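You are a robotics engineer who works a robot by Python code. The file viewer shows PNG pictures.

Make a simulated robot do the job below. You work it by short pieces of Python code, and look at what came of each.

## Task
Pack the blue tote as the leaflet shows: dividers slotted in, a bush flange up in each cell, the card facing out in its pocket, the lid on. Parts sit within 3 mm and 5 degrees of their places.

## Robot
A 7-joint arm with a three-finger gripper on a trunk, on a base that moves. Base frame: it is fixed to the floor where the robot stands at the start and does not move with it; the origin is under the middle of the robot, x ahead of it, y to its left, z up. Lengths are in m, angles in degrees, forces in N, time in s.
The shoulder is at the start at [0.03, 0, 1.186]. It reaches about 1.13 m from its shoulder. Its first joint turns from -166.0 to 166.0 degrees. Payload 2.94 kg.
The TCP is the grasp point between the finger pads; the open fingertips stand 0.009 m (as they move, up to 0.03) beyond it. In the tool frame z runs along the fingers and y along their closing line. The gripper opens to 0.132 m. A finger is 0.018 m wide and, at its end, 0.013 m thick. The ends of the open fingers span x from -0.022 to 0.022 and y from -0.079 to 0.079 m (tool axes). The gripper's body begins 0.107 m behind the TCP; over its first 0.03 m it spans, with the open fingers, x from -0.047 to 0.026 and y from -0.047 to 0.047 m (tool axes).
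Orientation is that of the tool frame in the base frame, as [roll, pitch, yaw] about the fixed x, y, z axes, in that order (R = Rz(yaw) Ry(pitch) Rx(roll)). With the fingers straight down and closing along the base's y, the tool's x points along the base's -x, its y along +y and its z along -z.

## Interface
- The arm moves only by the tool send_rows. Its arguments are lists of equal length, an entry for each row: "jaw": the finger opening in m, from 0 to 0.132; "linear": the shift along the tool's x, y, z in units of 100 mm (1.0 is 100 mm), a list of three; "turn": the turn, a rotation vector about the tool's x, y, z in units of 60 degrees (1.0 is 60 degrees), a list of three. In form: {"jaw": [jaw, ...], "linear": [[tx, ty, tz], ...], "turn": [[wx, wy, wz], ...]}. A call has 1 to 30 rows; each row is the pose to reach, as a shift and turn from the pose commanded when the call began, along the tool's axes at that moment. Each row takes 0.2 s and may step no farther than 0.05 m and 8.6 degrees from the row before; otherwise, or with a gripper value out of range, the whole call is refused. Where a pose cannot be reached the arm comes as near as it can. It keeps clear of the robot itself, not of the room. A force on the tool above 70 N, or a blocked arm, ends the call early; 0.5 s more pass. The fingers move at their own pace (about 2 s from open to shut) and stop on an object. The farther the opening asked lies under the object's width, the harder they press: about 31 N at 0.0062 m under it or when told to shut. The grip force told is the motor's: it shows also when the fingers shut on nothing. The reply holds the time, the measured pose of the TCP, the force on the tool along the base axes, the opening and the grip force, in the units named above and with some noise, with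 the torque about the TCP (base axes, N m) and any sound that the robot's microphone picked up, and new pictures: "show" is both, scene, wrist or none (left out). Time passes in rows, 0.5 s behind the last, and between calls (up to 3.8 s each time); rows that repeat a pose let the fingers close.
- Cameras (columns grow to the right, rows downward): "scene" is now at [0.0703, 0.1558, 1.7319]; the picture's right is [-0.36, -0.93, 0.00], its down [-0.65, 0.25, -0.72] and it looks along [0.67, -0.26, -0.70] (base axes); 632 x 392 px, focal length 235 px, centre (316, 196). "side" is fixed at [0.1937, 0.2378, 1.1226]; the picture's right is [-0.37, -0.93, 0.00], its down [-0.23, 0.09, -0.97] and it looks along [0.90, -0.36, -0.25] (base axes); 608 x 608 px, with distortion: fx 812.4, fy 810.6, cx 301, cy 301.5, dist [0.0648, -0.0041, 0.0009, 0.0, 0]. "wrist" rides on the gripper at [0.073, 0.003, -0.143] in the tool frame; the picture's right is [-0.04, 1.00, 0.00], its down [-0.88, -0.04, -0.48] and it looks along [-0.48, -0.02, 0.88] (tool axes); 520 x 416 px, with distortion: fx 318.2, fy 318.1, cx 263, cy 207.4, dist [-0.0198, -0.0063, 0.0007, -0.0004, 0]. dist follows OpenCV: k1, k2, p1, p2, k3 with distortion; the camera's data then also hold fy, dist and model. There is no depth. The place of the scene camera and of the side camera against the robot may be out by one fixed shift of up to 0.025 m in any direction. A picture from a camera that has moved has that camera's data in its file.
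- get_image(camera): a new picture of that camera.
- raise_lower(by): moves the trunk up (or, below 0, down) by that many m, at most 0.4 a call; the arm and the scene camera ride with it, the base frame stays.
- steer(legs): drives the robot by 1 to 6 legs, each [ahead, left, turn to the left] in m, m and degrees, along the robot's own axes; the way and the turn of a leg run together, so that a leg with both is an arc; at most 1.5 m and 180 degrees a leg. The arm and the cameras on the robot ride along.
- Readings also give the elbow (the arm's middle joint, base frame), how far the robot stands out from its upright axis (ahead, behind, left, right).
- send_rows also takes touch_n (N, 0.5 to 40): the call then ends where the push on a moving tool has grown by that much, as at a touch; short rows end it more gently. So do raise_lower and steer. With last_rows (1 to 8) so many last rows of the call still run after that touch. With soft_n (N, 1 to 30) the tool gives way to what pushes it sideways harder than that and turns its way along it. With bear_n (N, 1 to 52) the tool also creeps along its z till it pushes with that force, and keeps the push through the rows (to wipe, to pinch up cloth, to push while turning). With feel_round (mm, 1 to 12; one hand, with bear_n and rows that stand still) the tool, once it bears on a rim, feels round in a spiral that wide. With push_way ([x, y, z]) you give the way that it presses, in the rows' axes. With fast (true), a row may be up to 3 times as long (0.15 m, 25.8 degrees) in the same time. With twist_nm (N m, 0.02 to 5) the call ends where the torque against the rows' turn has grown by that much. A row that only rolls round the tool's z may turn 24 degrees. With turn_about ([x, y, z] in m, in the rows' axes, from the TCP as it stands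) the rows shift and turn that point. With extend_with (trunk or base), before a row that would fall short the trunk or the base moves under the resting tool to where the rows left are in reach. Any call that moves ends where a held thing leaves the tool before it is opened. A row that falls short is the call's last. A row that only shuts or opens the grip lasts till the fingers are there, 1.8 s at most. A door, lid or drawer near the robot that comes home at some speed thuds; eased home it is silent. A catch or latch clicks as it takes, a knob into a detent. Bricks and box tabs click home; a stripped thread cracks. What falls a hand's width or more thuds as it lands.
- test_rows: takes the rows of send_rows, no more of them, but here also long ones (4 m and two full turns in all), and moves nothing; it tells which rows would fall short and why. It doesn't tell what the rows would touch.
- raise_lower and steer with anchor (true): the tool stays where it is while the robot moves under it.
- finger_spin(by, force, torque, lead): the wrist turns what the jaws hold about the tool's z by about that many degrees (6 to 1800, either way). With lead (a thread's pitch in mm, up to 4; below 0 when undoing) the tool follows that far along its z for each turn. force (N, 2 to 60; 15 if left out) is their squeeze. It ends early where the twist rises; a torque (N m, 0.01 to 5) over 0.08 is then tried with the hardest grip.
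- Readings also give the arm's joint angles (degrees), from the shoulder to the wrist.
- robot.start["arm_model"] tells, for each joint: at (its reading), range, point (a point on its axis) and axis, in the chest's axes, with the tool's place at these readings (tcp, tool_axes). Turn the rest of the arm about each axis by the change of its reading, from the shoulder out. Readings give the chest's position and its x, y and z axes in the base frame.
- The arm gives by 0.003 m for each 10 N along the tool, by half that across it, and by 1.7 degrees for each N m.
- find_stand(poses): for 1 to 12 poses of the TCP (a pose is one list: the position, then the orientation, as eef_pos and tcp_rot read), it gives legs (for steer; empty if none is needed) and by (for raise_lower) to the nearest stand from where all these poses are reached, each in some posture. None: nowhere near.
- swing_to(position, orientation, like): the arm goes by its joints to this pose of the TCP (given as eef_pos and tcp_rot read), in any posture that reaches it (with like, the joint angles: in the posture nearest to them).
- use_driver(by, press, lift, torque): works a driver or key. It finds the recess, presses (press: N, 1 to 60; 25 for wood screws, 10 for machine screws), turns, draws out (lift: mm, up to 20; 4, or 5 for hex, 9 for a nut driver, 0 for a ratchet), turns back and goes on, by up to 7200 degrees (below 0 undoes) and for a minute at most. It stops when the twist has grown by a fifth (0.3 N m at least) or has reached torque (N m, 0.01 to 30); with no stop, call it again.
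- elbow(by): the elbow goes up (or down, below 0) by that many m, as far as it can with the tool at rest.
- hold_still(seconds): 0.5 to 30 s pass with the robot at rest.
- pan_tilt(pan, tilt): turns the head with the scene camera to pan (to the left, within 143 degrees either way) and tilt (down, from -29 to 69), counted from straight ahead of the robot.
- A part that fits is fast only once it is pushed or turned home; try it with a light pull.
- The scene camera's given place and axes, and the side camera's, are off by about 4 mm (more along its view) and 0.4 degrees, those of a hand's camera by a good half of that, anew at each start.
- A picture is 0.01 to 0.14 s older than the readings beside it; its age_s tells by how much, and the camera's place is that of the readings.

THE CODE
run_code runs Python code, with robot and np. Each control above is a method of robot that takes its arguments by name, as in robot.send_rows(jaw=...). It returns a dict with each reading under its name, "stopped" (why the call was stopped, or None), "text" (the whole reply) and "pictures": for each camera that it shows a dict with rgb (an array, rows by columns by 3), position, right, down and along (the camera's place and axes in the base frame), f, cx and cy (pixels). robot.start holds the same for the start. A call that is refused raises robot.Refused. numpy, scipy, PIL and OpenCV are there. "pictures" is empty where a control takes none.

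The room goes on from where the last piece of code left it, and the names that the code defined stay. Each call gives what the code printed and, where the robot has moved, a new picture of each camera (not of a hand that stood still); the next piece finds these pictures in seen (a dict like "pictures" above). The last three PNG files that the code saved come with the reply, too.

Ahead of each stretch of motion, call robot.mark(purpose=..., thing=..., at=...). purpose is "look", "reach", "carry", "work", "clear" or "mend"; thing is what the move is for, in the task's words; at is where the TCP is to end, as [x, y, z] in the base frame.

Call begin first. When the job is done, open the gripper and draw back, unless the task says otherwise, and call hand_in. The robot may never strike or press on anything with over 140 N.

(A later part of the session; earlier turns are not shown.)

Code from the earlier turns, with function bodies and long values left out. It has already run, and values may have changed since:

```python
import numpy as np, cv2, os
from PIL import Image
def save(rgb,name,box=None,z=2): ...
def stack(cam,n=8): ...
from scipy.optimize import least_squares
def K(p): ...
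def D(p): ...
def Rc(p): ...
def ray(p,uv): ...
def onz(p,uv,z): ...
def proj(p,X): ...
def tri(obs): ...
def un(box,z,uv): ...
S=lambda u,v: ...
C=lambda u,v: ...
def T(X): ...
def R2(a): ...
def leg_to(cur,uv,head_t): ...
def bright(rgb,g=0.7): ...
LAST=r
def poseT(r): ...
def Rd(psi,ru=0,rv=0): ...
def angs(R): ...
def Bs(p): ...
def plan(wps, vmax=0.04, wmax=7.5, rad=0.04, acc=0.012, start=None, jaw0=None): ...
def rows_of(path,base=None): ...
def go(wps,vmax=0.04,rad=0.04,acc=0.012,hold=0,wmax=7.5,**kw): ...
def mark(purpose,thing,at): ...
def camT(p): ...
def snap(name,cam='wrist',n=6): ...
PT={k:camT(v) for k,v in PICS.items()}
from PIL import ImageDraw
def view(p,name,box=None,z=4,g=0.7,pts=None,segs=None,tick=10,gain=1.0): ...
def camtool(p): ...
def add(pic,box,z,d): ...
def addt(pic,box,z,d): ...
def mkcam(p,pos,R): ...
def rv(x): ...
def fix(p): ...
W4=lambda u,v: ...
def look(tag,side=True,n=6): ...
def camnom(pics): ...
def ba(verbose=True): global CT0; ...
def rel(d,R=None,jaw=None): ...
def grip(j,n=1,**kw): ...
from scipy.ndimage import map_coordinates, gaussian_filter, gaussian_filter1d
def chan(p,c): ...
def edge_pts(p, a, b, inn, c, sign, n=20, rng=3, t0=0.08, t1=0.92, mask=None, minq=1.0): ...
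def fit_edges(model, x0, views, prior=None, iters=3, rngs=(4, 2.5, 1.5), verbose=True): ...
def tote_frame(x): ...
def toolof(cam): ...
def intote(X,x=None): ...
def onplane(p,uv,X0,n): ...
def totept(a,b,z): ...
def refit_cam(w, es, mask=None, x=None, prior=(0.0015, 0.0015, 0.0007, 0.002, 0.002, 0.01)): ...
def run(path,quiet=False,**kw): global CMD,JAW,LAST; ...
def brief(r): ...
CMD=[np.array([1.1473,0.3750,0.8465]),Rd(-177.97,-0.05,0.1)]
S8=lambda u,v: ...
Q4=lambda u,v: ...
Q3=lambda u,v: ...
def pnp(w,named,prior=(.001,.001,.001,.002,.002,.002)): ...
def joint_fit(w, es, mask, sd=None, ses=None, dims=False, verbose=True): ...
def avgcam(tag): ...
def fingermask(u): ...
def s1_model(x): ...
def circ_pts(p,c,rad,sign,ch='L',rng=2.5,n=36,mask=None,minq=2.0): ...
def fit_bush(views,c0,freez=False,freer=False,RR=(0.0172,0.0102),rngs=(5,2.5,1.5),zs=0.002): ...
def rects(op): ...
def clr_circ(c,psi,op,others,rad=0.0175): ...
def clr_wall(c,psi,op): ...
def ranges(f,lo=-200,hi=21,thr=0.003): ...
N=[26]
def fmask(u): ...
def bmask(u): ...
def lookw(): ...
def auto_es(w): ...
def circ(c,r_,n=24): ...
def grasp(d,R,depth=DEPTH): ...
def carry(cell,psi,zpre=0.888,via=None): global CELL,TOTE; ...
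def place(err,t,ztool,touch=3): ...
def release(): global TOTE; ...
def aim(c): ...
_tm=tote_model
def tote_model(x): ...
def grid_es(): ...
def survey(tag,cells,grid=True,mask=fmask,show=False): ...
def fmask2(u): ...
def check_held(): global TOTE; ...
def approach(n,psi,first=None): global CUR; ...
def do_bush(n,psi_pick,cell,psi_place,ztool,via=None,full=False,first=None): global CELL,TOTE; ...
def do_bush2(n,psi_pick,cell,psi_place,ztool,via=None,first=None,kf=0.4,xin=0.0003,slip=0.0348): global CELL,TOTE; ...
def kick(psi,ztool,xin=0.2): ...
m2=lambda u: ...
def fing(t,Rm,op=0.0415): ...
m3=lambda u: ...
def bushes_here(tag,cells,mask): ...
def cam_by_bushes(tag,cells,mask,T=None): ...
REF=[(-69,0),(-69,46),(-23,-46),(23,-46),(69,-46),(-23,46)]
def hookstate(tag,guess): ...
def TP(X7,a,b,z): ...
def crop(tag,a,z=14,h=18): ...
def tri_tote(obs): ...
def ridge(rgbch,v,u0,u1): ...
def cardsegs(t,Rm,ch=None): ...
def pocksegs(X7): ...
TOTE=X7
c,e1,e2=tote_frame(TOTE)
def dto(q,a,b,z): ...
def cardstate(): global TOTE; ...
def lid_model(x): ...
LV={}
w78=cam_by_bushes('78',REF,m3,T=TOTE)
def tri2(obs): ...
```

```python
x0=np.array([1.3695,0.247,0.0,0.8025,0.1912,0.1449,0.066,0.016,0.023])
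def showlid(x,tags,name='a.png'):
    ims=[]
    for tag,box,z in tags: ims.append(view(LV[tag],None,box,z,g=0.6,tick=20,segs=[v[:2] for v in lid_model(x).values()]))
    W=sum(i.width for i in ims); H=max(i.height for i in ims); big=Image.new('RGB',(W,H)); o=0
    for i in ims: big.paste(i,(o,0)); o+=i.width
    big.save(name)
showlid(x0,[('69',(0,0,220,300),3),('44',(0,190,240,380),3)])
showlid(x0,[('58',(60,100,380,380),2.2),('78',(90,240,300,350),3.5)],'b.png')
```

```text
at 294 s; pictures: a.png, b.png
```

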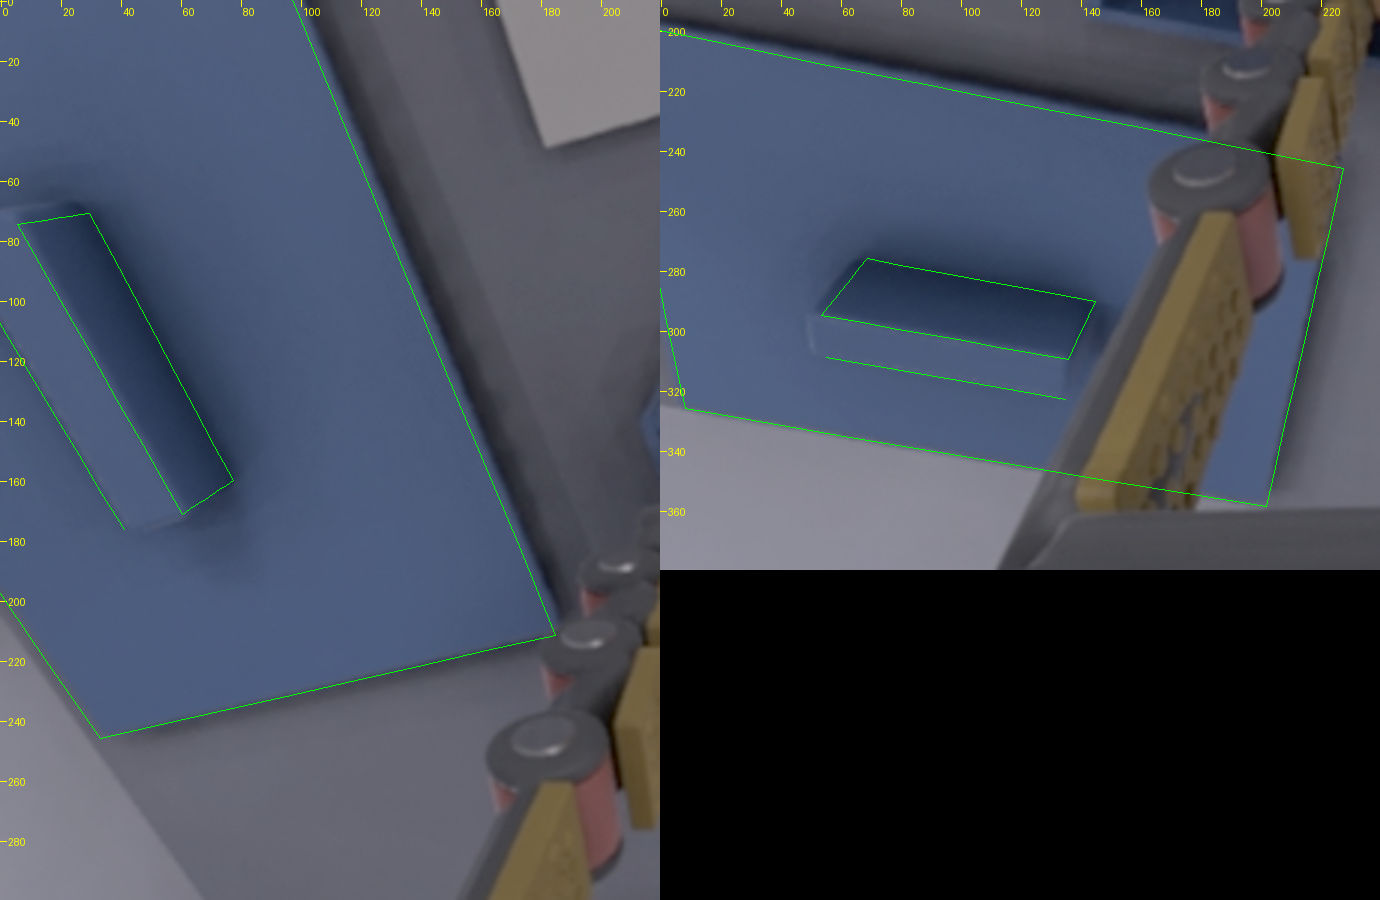

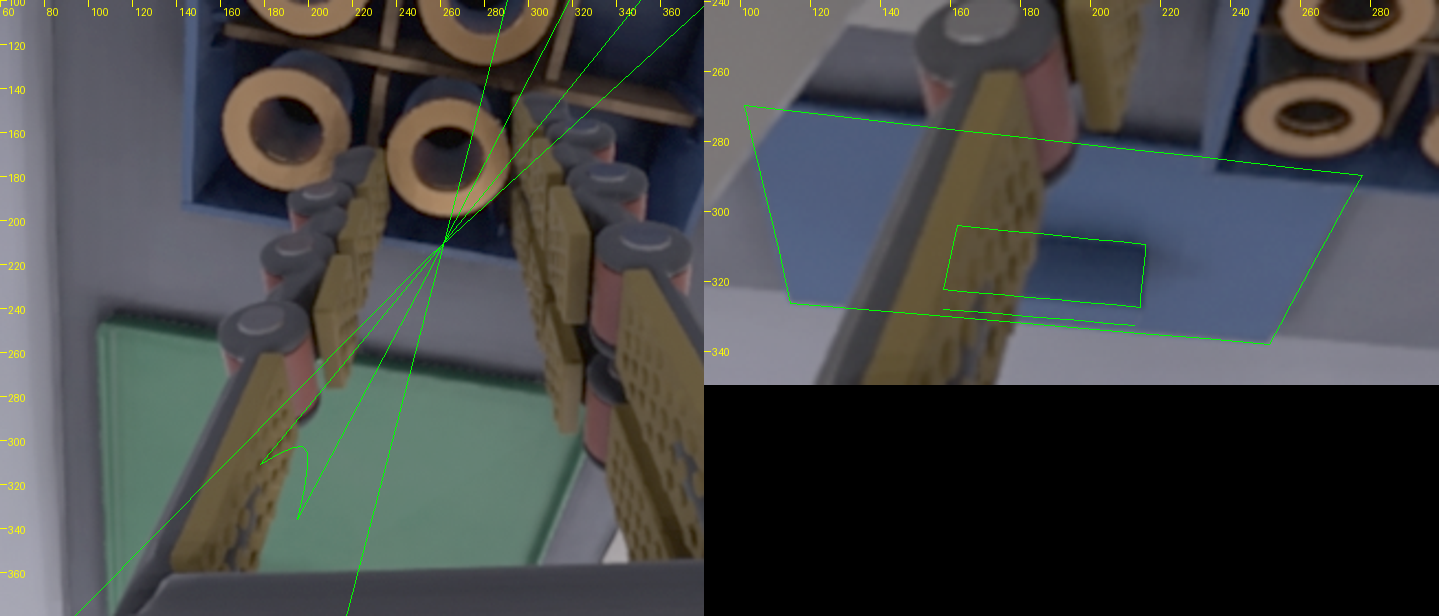

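```python
fm=lambda u:u[1]>352 or (u[1]>160 and 212-(u[1]-160)*0.55<u[0]<240-(u[1]-160)*0.25) or (u[1]>225 and 148<u[0]<205 and u[1]<300)
es=[('n','L',1,0.05,0.95),('f','blue',1,0.05,0.95),('r','blue',1,0.05,0.95),('l','blue',1,0.05,0.95),('hb','L',-1,0.1,0.9),('hr','L',-1,0.15,0.6),('hl','L',-1,0.15,0.6)]
x0[6]=0.07
views=[(LV[k],es,fm) for k in ['69','70','71','44','45','46','83','84']]+[(LV['78'],[('n','L',1,0.1,0.7),('f','blue',1,0.05,0.95),('r','blue',1,0.3,0.95),('l','blue',1,0.15,0.95),('hb','L',-1,0.1,0.9),('hl','L',-1,0.15,0.6)],fm)]
xl=fit_edges(lid_model,x0,views,prior=[.01,.01,.05,.003,.005,.005,.005,.001,.001],rngs=(5,2.5,1.5))
print(xl.round(4),np.degrees(xl[2]))
showlid(xl,[('69',(0,0,220,300),3),('44',(0,190,240,380),3)])
s=fix(PT['s83']); view(s,'b.png',(180,265,310,325),10,g=0.7,tick=10,segs=[v[:2] for v in lid_model(xl).values()])
```

```text
[(0, 'n', 16, -0.73, 0.21), (0, 'f', 5, 0.22, 0.04), (0, 'l', 20, 0.04, 0.09), (0, 'hb', 20, -0.27, 0.31), (0, 'hr', 20, 0.32, 0.43), (0, 'hl', 14, -0.75, 0.23), (1, 'n', 16, 0.83, 0.16), (1, 'f', 3, -0.66, 0.0), (1, 'l', 19, 0.35, 0.07), (1, 'hb', 20, 0.51, 0.28), (1, 'hr', 14, -0.03, 0.1), (1, 'hl', 15, -0.09, 0.2), (2, 'n', 16, 0.96, 0.22), (2, 'f', 2, -0.71, 0.05), (2, 'l', 19, 0.25, 0.14), (2, 'hb', 20, 0.76, 0.37), (2, 'hr', 13, 0.48, 0.3), (2, 'hl', 12, -0.14, 0.17), (3, 'n', 13, -0.2, 0.13), (3, 'f', 11, 0.11, 0.08), (3, 'r', 4, 1.44, 0.04), (3, 'l', 14, -0.62, 0.08), (3, 'hb', 18, -0.09, 0.31), (3, 'hr', 20, -0.34, 0.16), (4, 'n', 13, -0.4, 0.14), (4, 'f', 11, 0.01, 0.09), (4, 'r', 2, 0.89, 0.05), (4, 'l', 19, -0.31, 0.09), (4, 'hb', 16, -0.09, 0.19), (4, 'hr', 20, -0.84, 0.08), (5, 'n', 11, -0.31, 0.21), (5, 'l', 13, -0.39, 0.06), (5, 'hb', 18, -0.04, 0.41), (5, 'hr', 20, -0.34, 0.15), (5, 'hl', 20, 0.78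, 0.22), (6, 'n', 4, -0.75, 0.21), (6, 'l', 3, -0.12, 0.78), (6, 'hb', 9, 0.47, 0.68), (6, 'hr', 19, 0.6, 0.13), (6, 'hl', 20, 0.89, 0.18), (7, 'n', 5, -0.47, 0.46), (7, 'r', 1, 0.43, 0.0), (7, 'l', 1, 0.18, 0.0), (7, 'hb', 18, 0.85, 0.39), (7, 'hr', 14, -0.05, 0.07), (7, 'hl', 15, 0.1, 0.1), (8, 'n', 9, 0.04, 0.21), (8, 'f', 8, 0.31, 0.1), (8, 'r', 20, 0.14, 0.1), (8, 'l', 20, -0.16, 0.07), (8, 'hb', 4, -1.24, 0.08), (8, 'hl', 20, 0.19, 0.07)]
[1.3678 0.2462 0.0047 0.8022 0.1915 0.1462 0.0688 0.0182 0.023 ] 0.26772084343897673
at 294 s; pictures: a.png, b.png
```

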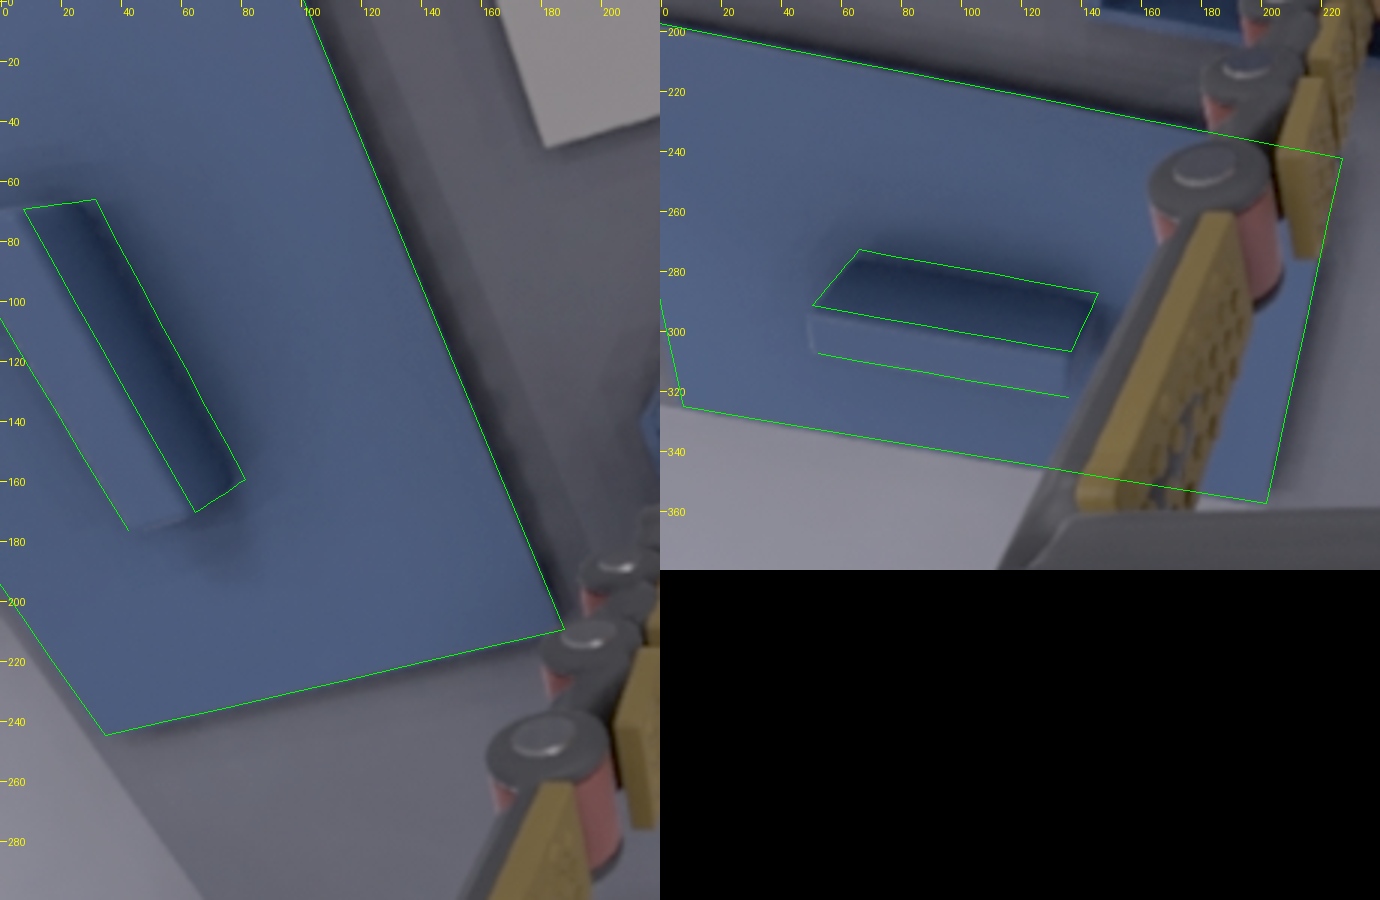

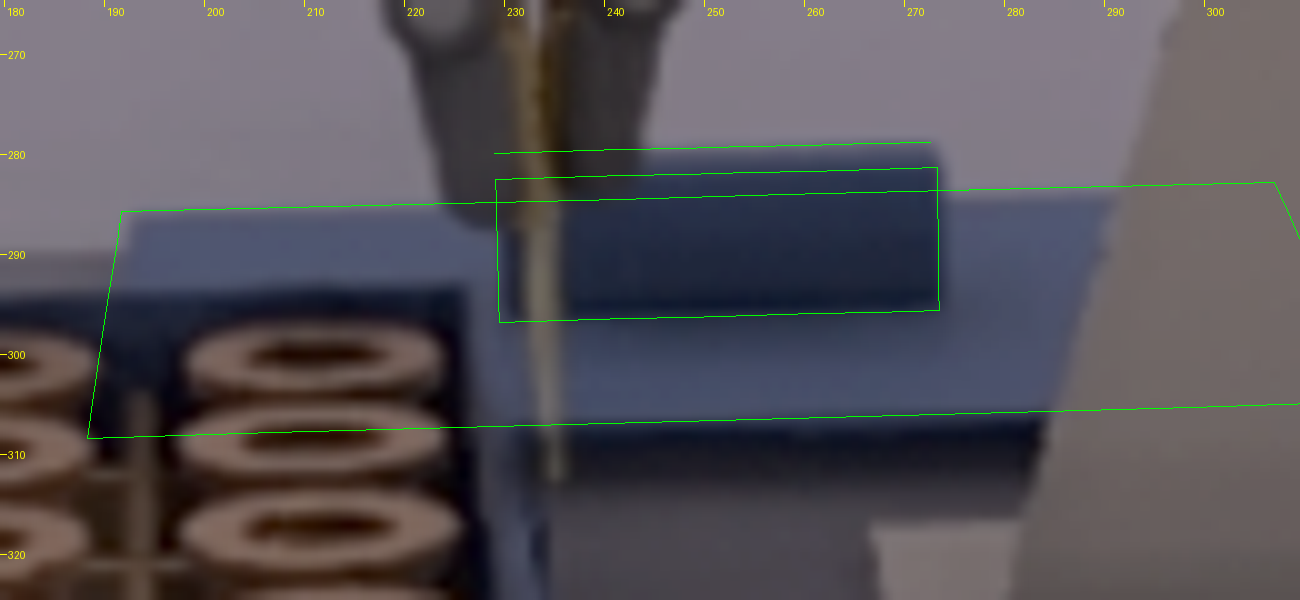

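```python
LID=xl.copy()
def handpts(p,R):
    P=[(x,y,z) for x in(0.055,0.097) for y in(-0.016,0.02) for z in(-0.125,-0.175)]+[(x,y,z) for x in(-0.047,0.026) for y in(-0.05,0.05) for z in(-0.107,-0.17)]
    P+=[(0.047*np.cos(a),0.047*np.sin(a),z) for a in np.arange(0,6.28,0.5) for z in(-0.21,-0.265)]
    return p+np.array(P)@R.T
def leaf_clear(P):
    # distance to the leaflet board (a sloping rectangle)
    o=np.array([0.84,0.04,0.796]); ea=np.array([1.,0,0]); eb=np.array([0,0.148,0.264]); Lb=np.linalg.norm(eb); eb/=Lb
    d=P-o; q=o+np.outer(np.clip(d@ea,0,0.42),ea)+np.outer(np.clip(d@eb,0,Lb),eb); return np.linalg.norm(P-q,axis=1).min()
via=np.array([1.285,0.312,0.905])
path1=plan([(CMD[0]+[0,0.004,0.028],None,0.012),(via,Rd(-102),0.03)],rad=0.02,acc=0.008)
preL=np.array([LID[0],LID[1],0.872]); RL=Rd(-90+np.degrees(LID[2]))
path2=plan([(np.array([LID[0]-0.005,LID[1]+0.004,0.888]),RL,0.034),(preL,)],rad=0.02,acc=0.008,start=(via,Rd(-102)),jaw0=0.03)
print(len(path1),len(path2),[round(leaf_clear(handpts(p,R))*1e3) for p,R,j in path1+path2])
print(robot.test_rows(**rows_of(path1+path2+[(np.array([LID[0],LID[1],0.84]),RL,0.03)]))['text'])
print(LAST['text'][:900])
```

```text
15 7 [42, 43, 45, 45, 47, 49, 43, 38, 35, 32, 31, 31, 32, 36, 39, 34, 25, 31, 57, 63, 66, 69]
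every row is in reach
time: 294.3
eef_pos: [1.1849, -0.0717, 0.8723]
tcp_rot: [179.8, -0.2, 165.3]
force: [0.5, 0.5, -0.7]
mean force: [-0.04, -0.18, -0.31]
wrist_torque: [0.01, 0.04, 0.01]
grip_width: 0.005
grip_force: 0.1
joint angles: [15.3, 37.7, 38.7, 76.7, 0.7, 26.4, 71.9]
elbow: [1.0646, -0.2674, 1.4974]
joints allow a turn about the tool's z of: [100.0, -240.0]
trunk travel left (down, up): [-0.369, 0.171]
robot x, y, heading: [0.8619, -0.6049, 73.1]
stands out: [0.664, 0.302, 0.272, 0.27]
chest position: [0.8627, -0.5974, 1.3045]
chest axes: [[0.2913, 0.9566, -0.0056], [-0.9566, 0.2913, 0.0004], [0.002, 0.0052, 1.0]]
head pan, tilt: [-5.1, 58.0]
at 294 s; pictures: scene, wrist, side
```

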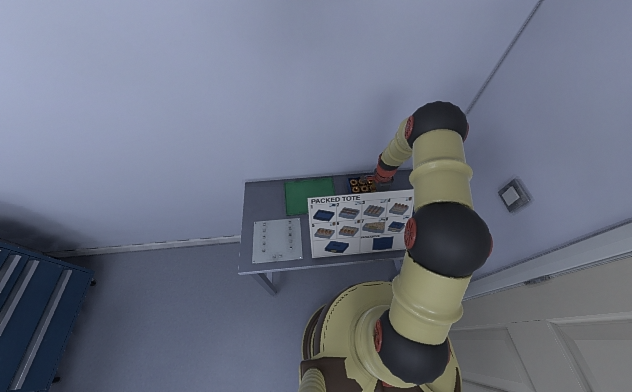

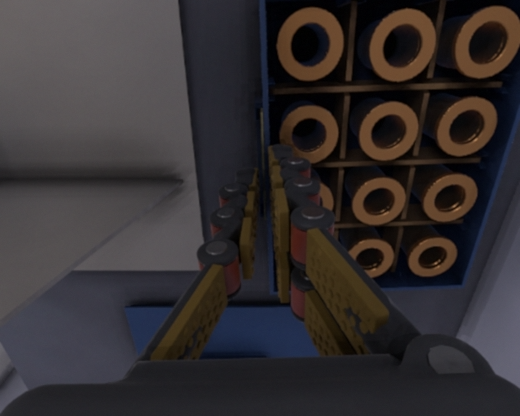

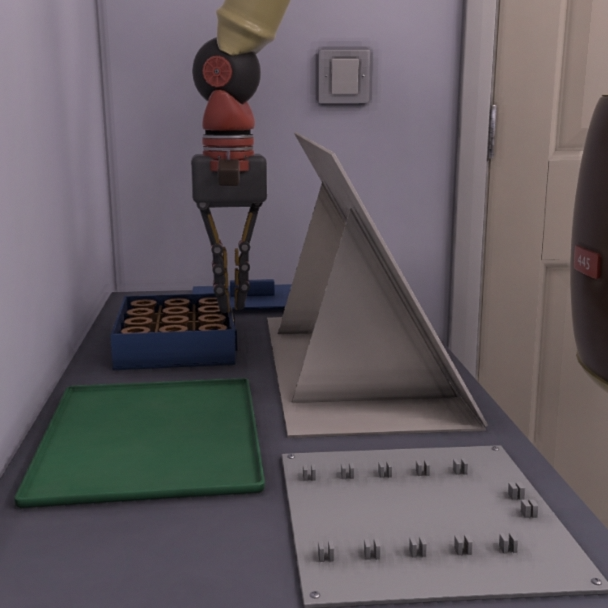

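```python
mark('reach','lid',[LID[0],LID[1],0.8405])
r=run(path1)
w,sd=lookw(); X7,w=joint_fit(w,auto_es(w),fmask,verbose=False)
u=proj(w,TP(X7,0,-75,-25))[0]; print(u)
box=(int(u[0])-70,int(u[1])-40,min(520,int(u[0])+70),int(u[1])+40)
view(w,'a.png',box,9,g=0.6,gain=1.3)
def cardin(X7,zt): 
    P=[TP(X7,a,-74.5,z) for a,z in[(35.2,zt),(-35.2,zt),(-35.2,zt-34.7),(35.2,zt-34.7)]]; return [(P[i],P[(i+1)%4]) for i in range(4)]
view(w,'b.png',box,9,g=0.6,gain=1.3,segs=cardin(X7,-7)+[v[:2] for v in _tm(X7).values()])
```

```text
t 297.8 stop  P [1.2848 0.3116 0.9056] ang [-102.      0.08   -0.12] F [-0.4 -1.1 -0.2] M [-0.02  0.    0.03] w 0.0292 gf 0.0 q [25.3, 43.6, 32.0, 67.2, -0.1, 36.7, -13.2]
   meas-cmd mm [-0.2 -0.4  0.6] deg [ 0.08 -0.12 -0.  ]
tote [1.1505 0.3531 0.0358 0.8378 0.1912 0.1449 0.0029] 2.05 cam shift [-0.  -0.1 -0.2] [-0.02 -0.    0.  ]
[439.6143  55.6888]
at 298 s; pictures: scene, wrist, side, a.png, b.png
```

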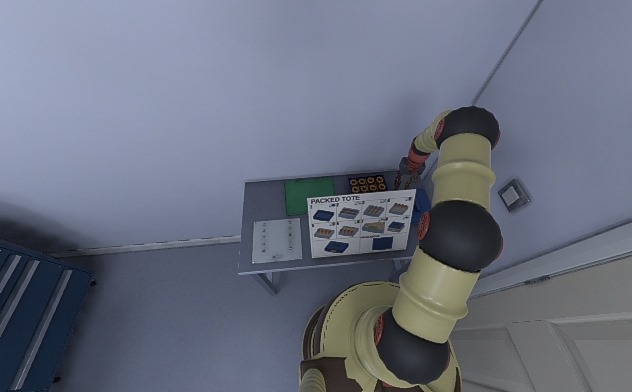

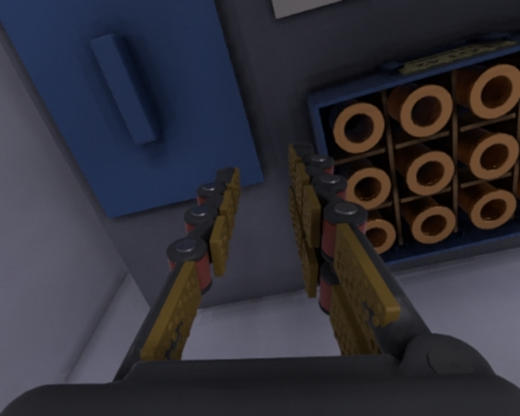

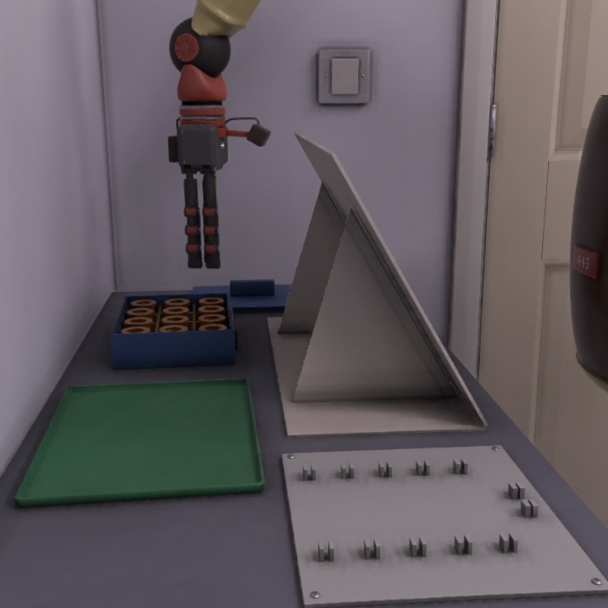

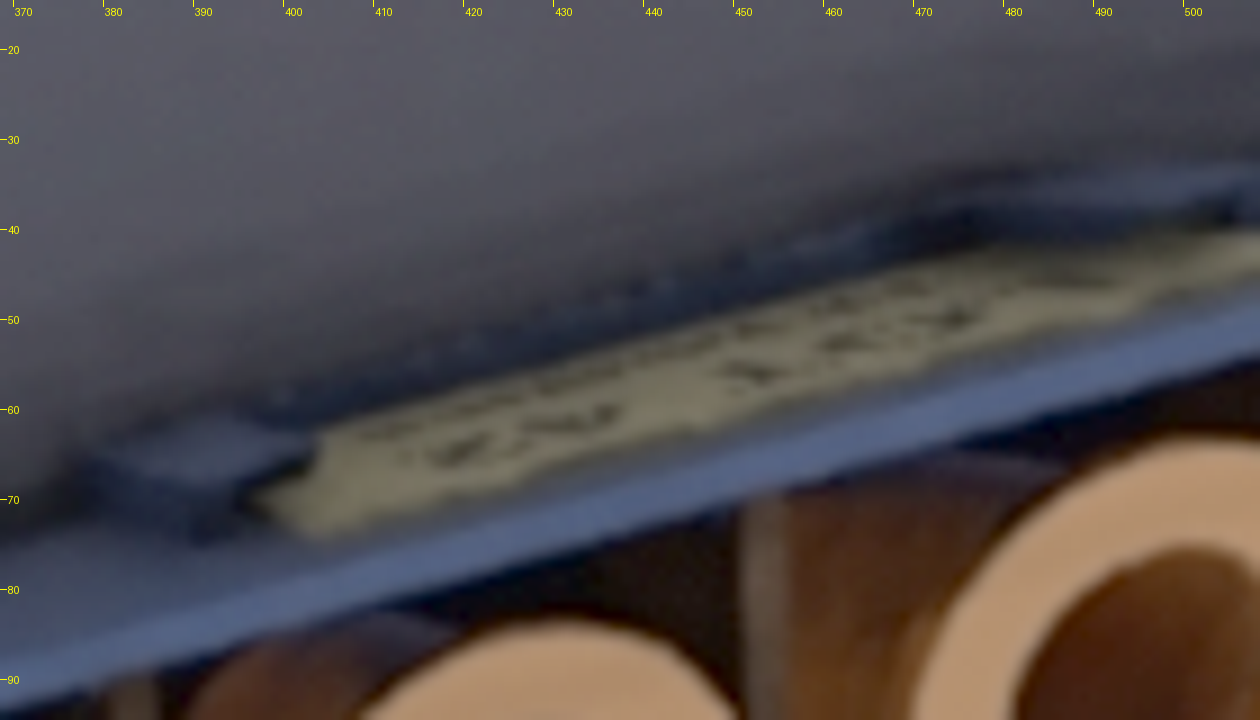

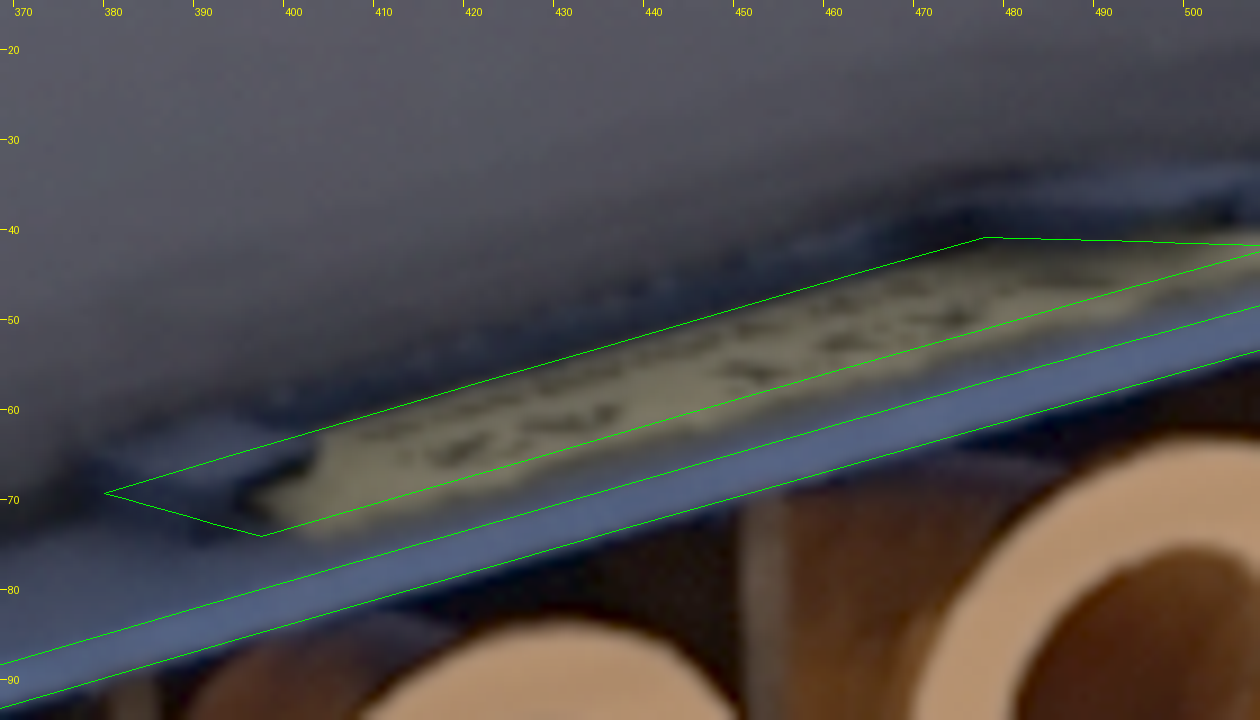

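```python
tagc=str(N[0]-1)
mR=lambda u:u[1]>350 or (u[1]>138 and 285<u[0]<330+(u[1]-138)*0.6)
wc=cam_by_bushes(tagc,[(69,-46),(23,-46),(-23,-46),(23,0),(-23,0),(23,46),(-23,46),(69,0)],mR)
view(wc,'b.png',box,9,g=0.6,gain=1.3,segs=cardin(TOTE,-7)+pocksegs(TOTE)+[v[:2] for v in _tm(TOTE).values()])
aa,zz=np.meshgrid(np.arange(-50,50,0.1),np.arange(10,-55,-0.1))
P=np.array([TP(TOTE,0,-74.6,0)])+np.outer(aa.ravel(),e1)*1e-3+np.outer(zz.ravel(),[0,0,1])*1e-3
uv=proj(wc,P); im=np.stack([map_coordinates(wc['rgb'][...,k].astype(float),[uv[:,1],uv[:,0]],order=3) for k in range(3)],1).reshape(*aa.shape,3)
im=np.clip(255*(np.clip(im*1.5,0,255)/255)**0.7,0,255).astype(np.uint8); I2=Image.fromarray(im); d=ImageDraw.Draw(I2)
for z in range(0,-55,-10): d.line([0,(10-z)*10,15,(10-z)*10],fill='yellow'); d.text((18,(10-z)*10-5),str(z),fill='yellow')
I2.save('a.png')
```

```text
cam shift [ 1.1 -1.  -0.2] [-0.17 -0.11 -0.07] n 534 med 0.31
at 298 s; pictures: b.png, a.png
```

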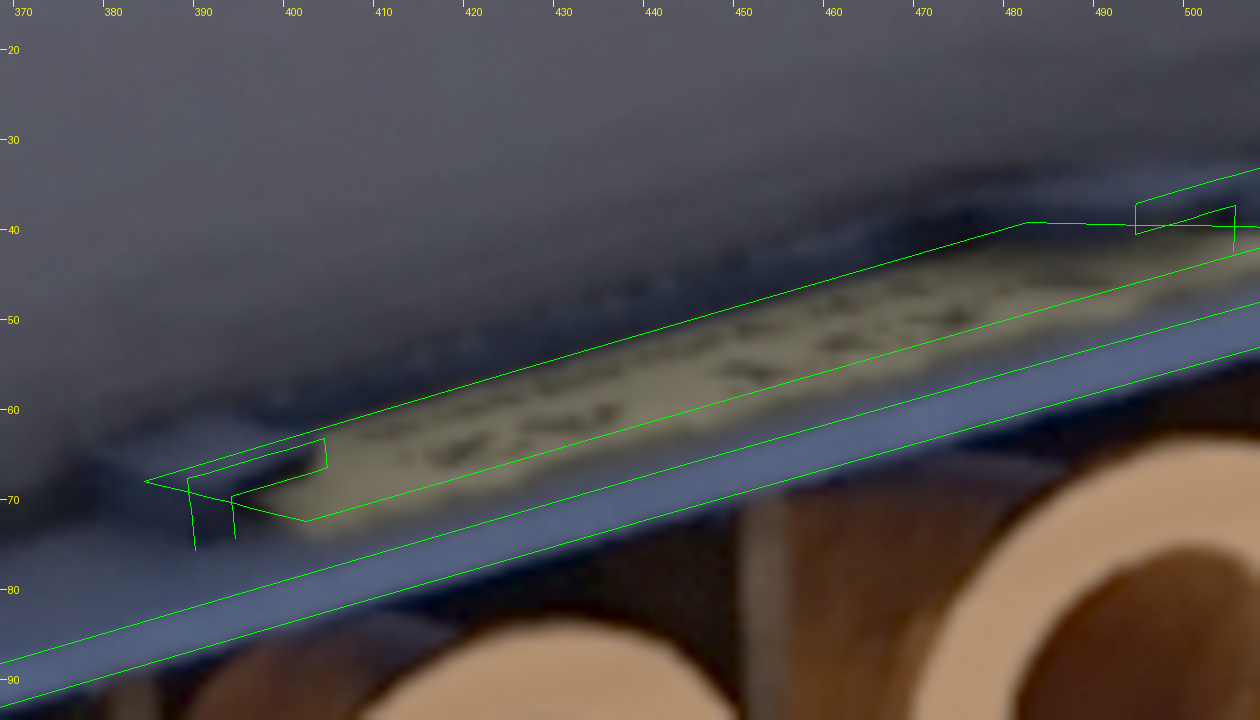

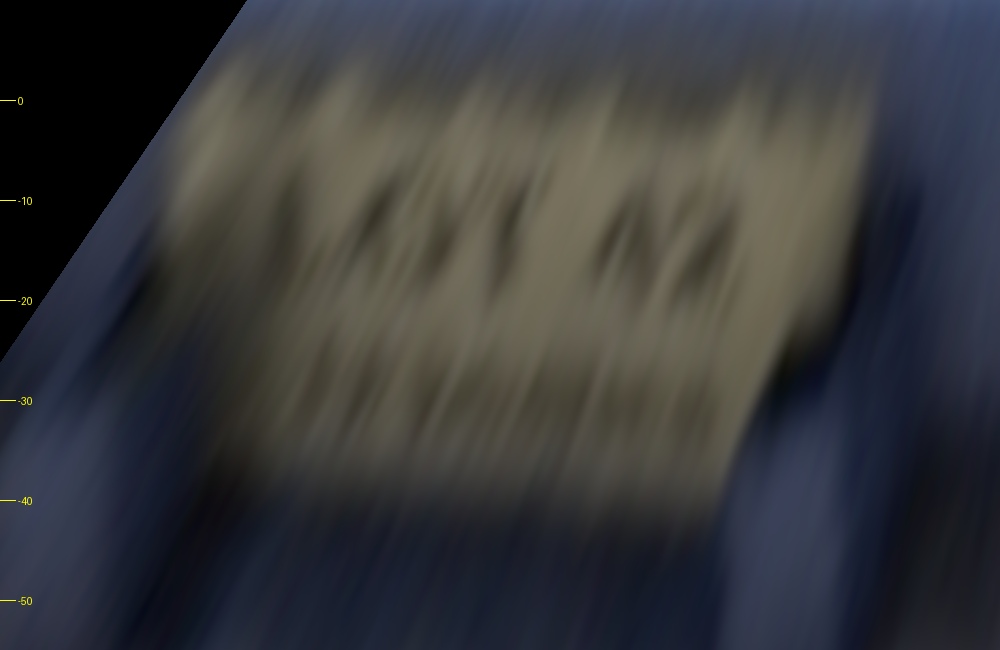

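```python
path2=plan([(np.array([LID[0]-0.005,LID[1]+0.004,0.888]),RL,0.034),(preL,)],rad=0.02,acc=0.008)
r=run(path2)
w,sd=lookw(); t,Rm=toolof(w); print(t,angs(Rm))
view(w,'a.png',None,2.5,g=0.6,tick=20,segs=[v[:2] for v in lid_model(LID).values()])
view(sd,'b.png',(180,230,310,325),9,g=0.7,tick=10)
```

```text
t 299.8 stop  P [1.3679 0.2451 0.8717] ang [-89.7  -0.1  -0.2] F [ 0.1  0.2 -0.6] M [ 0.02 -0.03  0.02] w 0.0332 gf 0.1 q [34.4, 45.0, 33.7, 67.8, -0.3, 33.1, -34.4]
   meas-cmd mm [ 0.1 -1.  -0.3] deg [-0.1  -0.2   0.03]
[1.3678 0.2448 0.8723] [-89.6839  -0.1195  -0.2242]
at 300 s; pictures: scene, wrist, side, a.png, b.png
```

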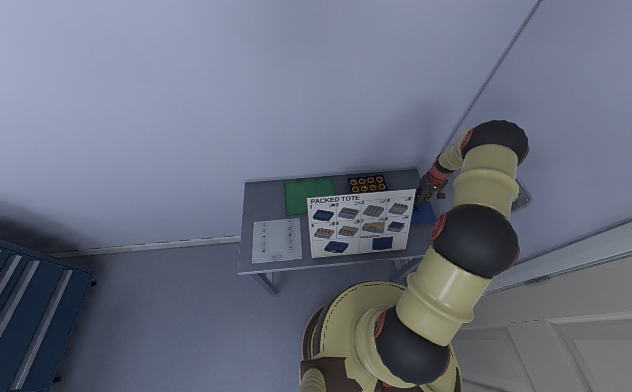

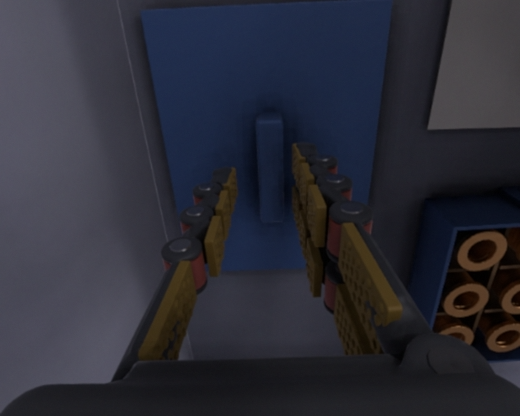

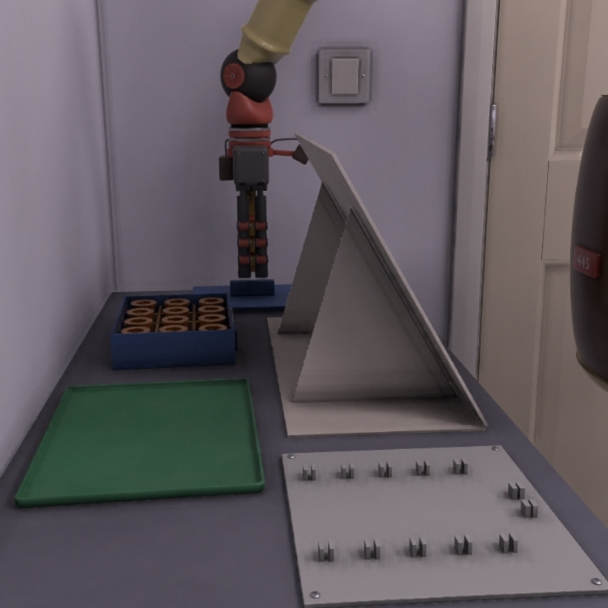

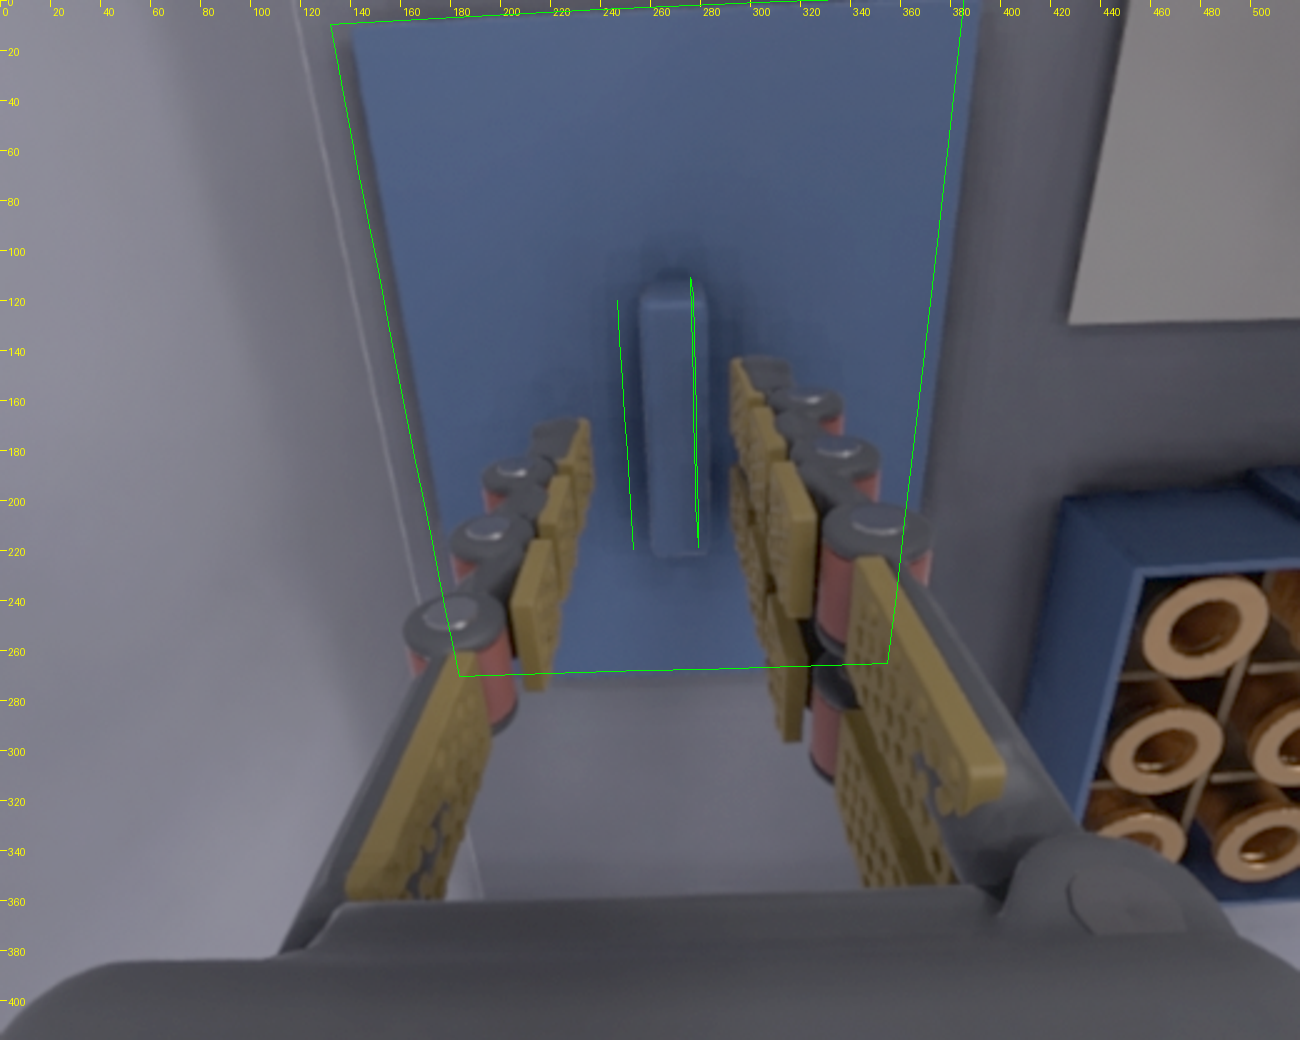

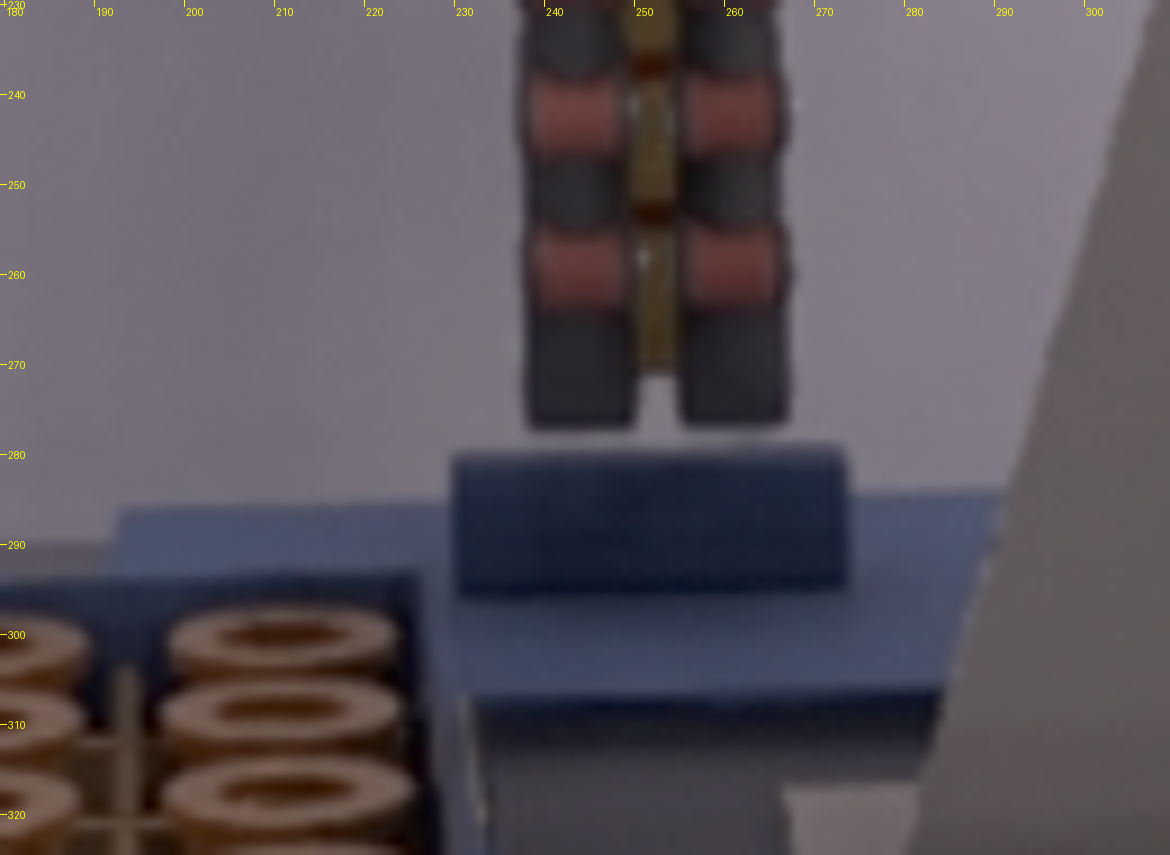

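```python
wl=w
fm2=lambda u:u[1]>352 or (u[1]>160 and 212-(u[1]-160)*0.7<u[0]<242) or (u[1]>138 and 288<u[0]<320+(u[1]-138)*0.9)
esl=[('n','blue',1,0.02,0.95),('f','blue',1,0.02,0.95),('r','blue',1,0.05,0.95),('l','blue',1,0.05,0.95)]
x1=LID.copy(); x1[0]-=0.0045; x1[3]=0.8022
xa=fit_edges(lid_model,x1,[(wl,esl,fm2)],prior=[.01,.01,.05,1e-5,.005,.005,1e-5,1e-5,1e-5],rngs=(6,2.5,1.5)); print(xa.round(4),np.degrees(xa[2]))
xb_=fit_edges(lid_model,np.r_[x1[:4],0.1912,0.1449,x1[6:]],[(wl,esl,fm2)],prior=[.01,.01,.05,.005,1e-5,1e-5,1e-5,1e-5,1e-5],rngs=(6,2.5,1.5)); print(xb_.round(4),np.degrees(xb_[2]))
es2=[('n','L',1,0.05,0.95),('f','blue',1,0.05,0.95),('r','blue',1,0.05,0.95),('l','blue',1,0.05,0.95)]
wv=avgcam(tagc)
xc=fit_edges(lid_model,np.r_[x1[:3],0.805,x1[4:]],[(wl,esl,fm2),(wv,[('n','blue',1,0.05,0.95)]+es2[1:],fm2)]+[(LV[k],es2,fm) for k in['69','44']],prior=[.01,.01,.05,.005,.005,.005,1e-5,1e-5,1e-5],rngs=(6,3,1.5)); print(xc.round(4),np.degrees(xc[2]))
print('handle edges',[onz(wl,uv,z).round(4) for z in(0.825,0.828) for uv in[(256.3,122),(282,121),(260,221),(283.3,220)]])
view(wl,'a.png',(230,95,310,235),7,g=0.6,gain=1.3)
view(wl,'b.png',None,2.5,g=0.6,tick=20,segs=[v[:2] for v in lid_model(xc).values()])
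```

```text
[(0, 'n', 13, -0.0, 0.05), (0, 'f', 14, 0.01, 0.08), (0, 'r', 12, 0.01, 0.06), (0, 'l', 6, 0.0, 0.08)]
[1.3638 0.2471 0.0032 0.8022 0.1925 0.1459 0.0688 0.0182 0.023 ] 0.18140446205415384
[(0, 'n', 13, 0.0, 0.05), (0, 'f', 14, -0.01, 0.06), (0, 'r', 12, 0.0, 0.06), (0, 'l', 6, -0.01, 0.08)]
[1.3638 0.2466 0.0032 0.8037 0.1912 0.1449 0.0688 0.0182 0.023 ] 0.185336598767334
[(0, 'n', 13, 0.21, 0.2), (0, 'f', 14, -0.44, 0.24), (0, 'r', 13, -0.03, 0.25), (0, 'l', 6, -0.65, 0.11), (1, 'n', 14, 0.01, 0.19), (1, 'f', 17, 0.29, 0.17), (1, 'l', 12, 1.18, 0.19), (2, 'n', 10, -1.08, 0.28), (2, 'f', 5, 0.8, 0.09), (2, 'l', 20, -0.83, 0.21), (3, 'n', 12, 0.39, 0.24), (3, 'f', 11, -0.14, 0.13), (3, 'l', 14, 0.47, 0.09)]
[ 1.3642  0.2461 -0.001   0.8061  0.1896  0.1433  0.0688  0.0182  0.023 ] -0.05720858414078199
handle edges [array([1.3714, 0.2134, 0.825 ]), array([1.356 , 0.2134, 0.825 ]), array([1.372 , 0.2822, 0.825 ]), array([1.3557, 0.2819, 0.825 ]), array([1.3713, 0.2128, 0.828 ]), array([1.3562, 0.2127, 0.828 ]), array([1.3719, 0.2804, 0.828 ]), array([1.3559, 0.2802, 0.828 ])]
at 300 s; pictures: a.png, b.png
```

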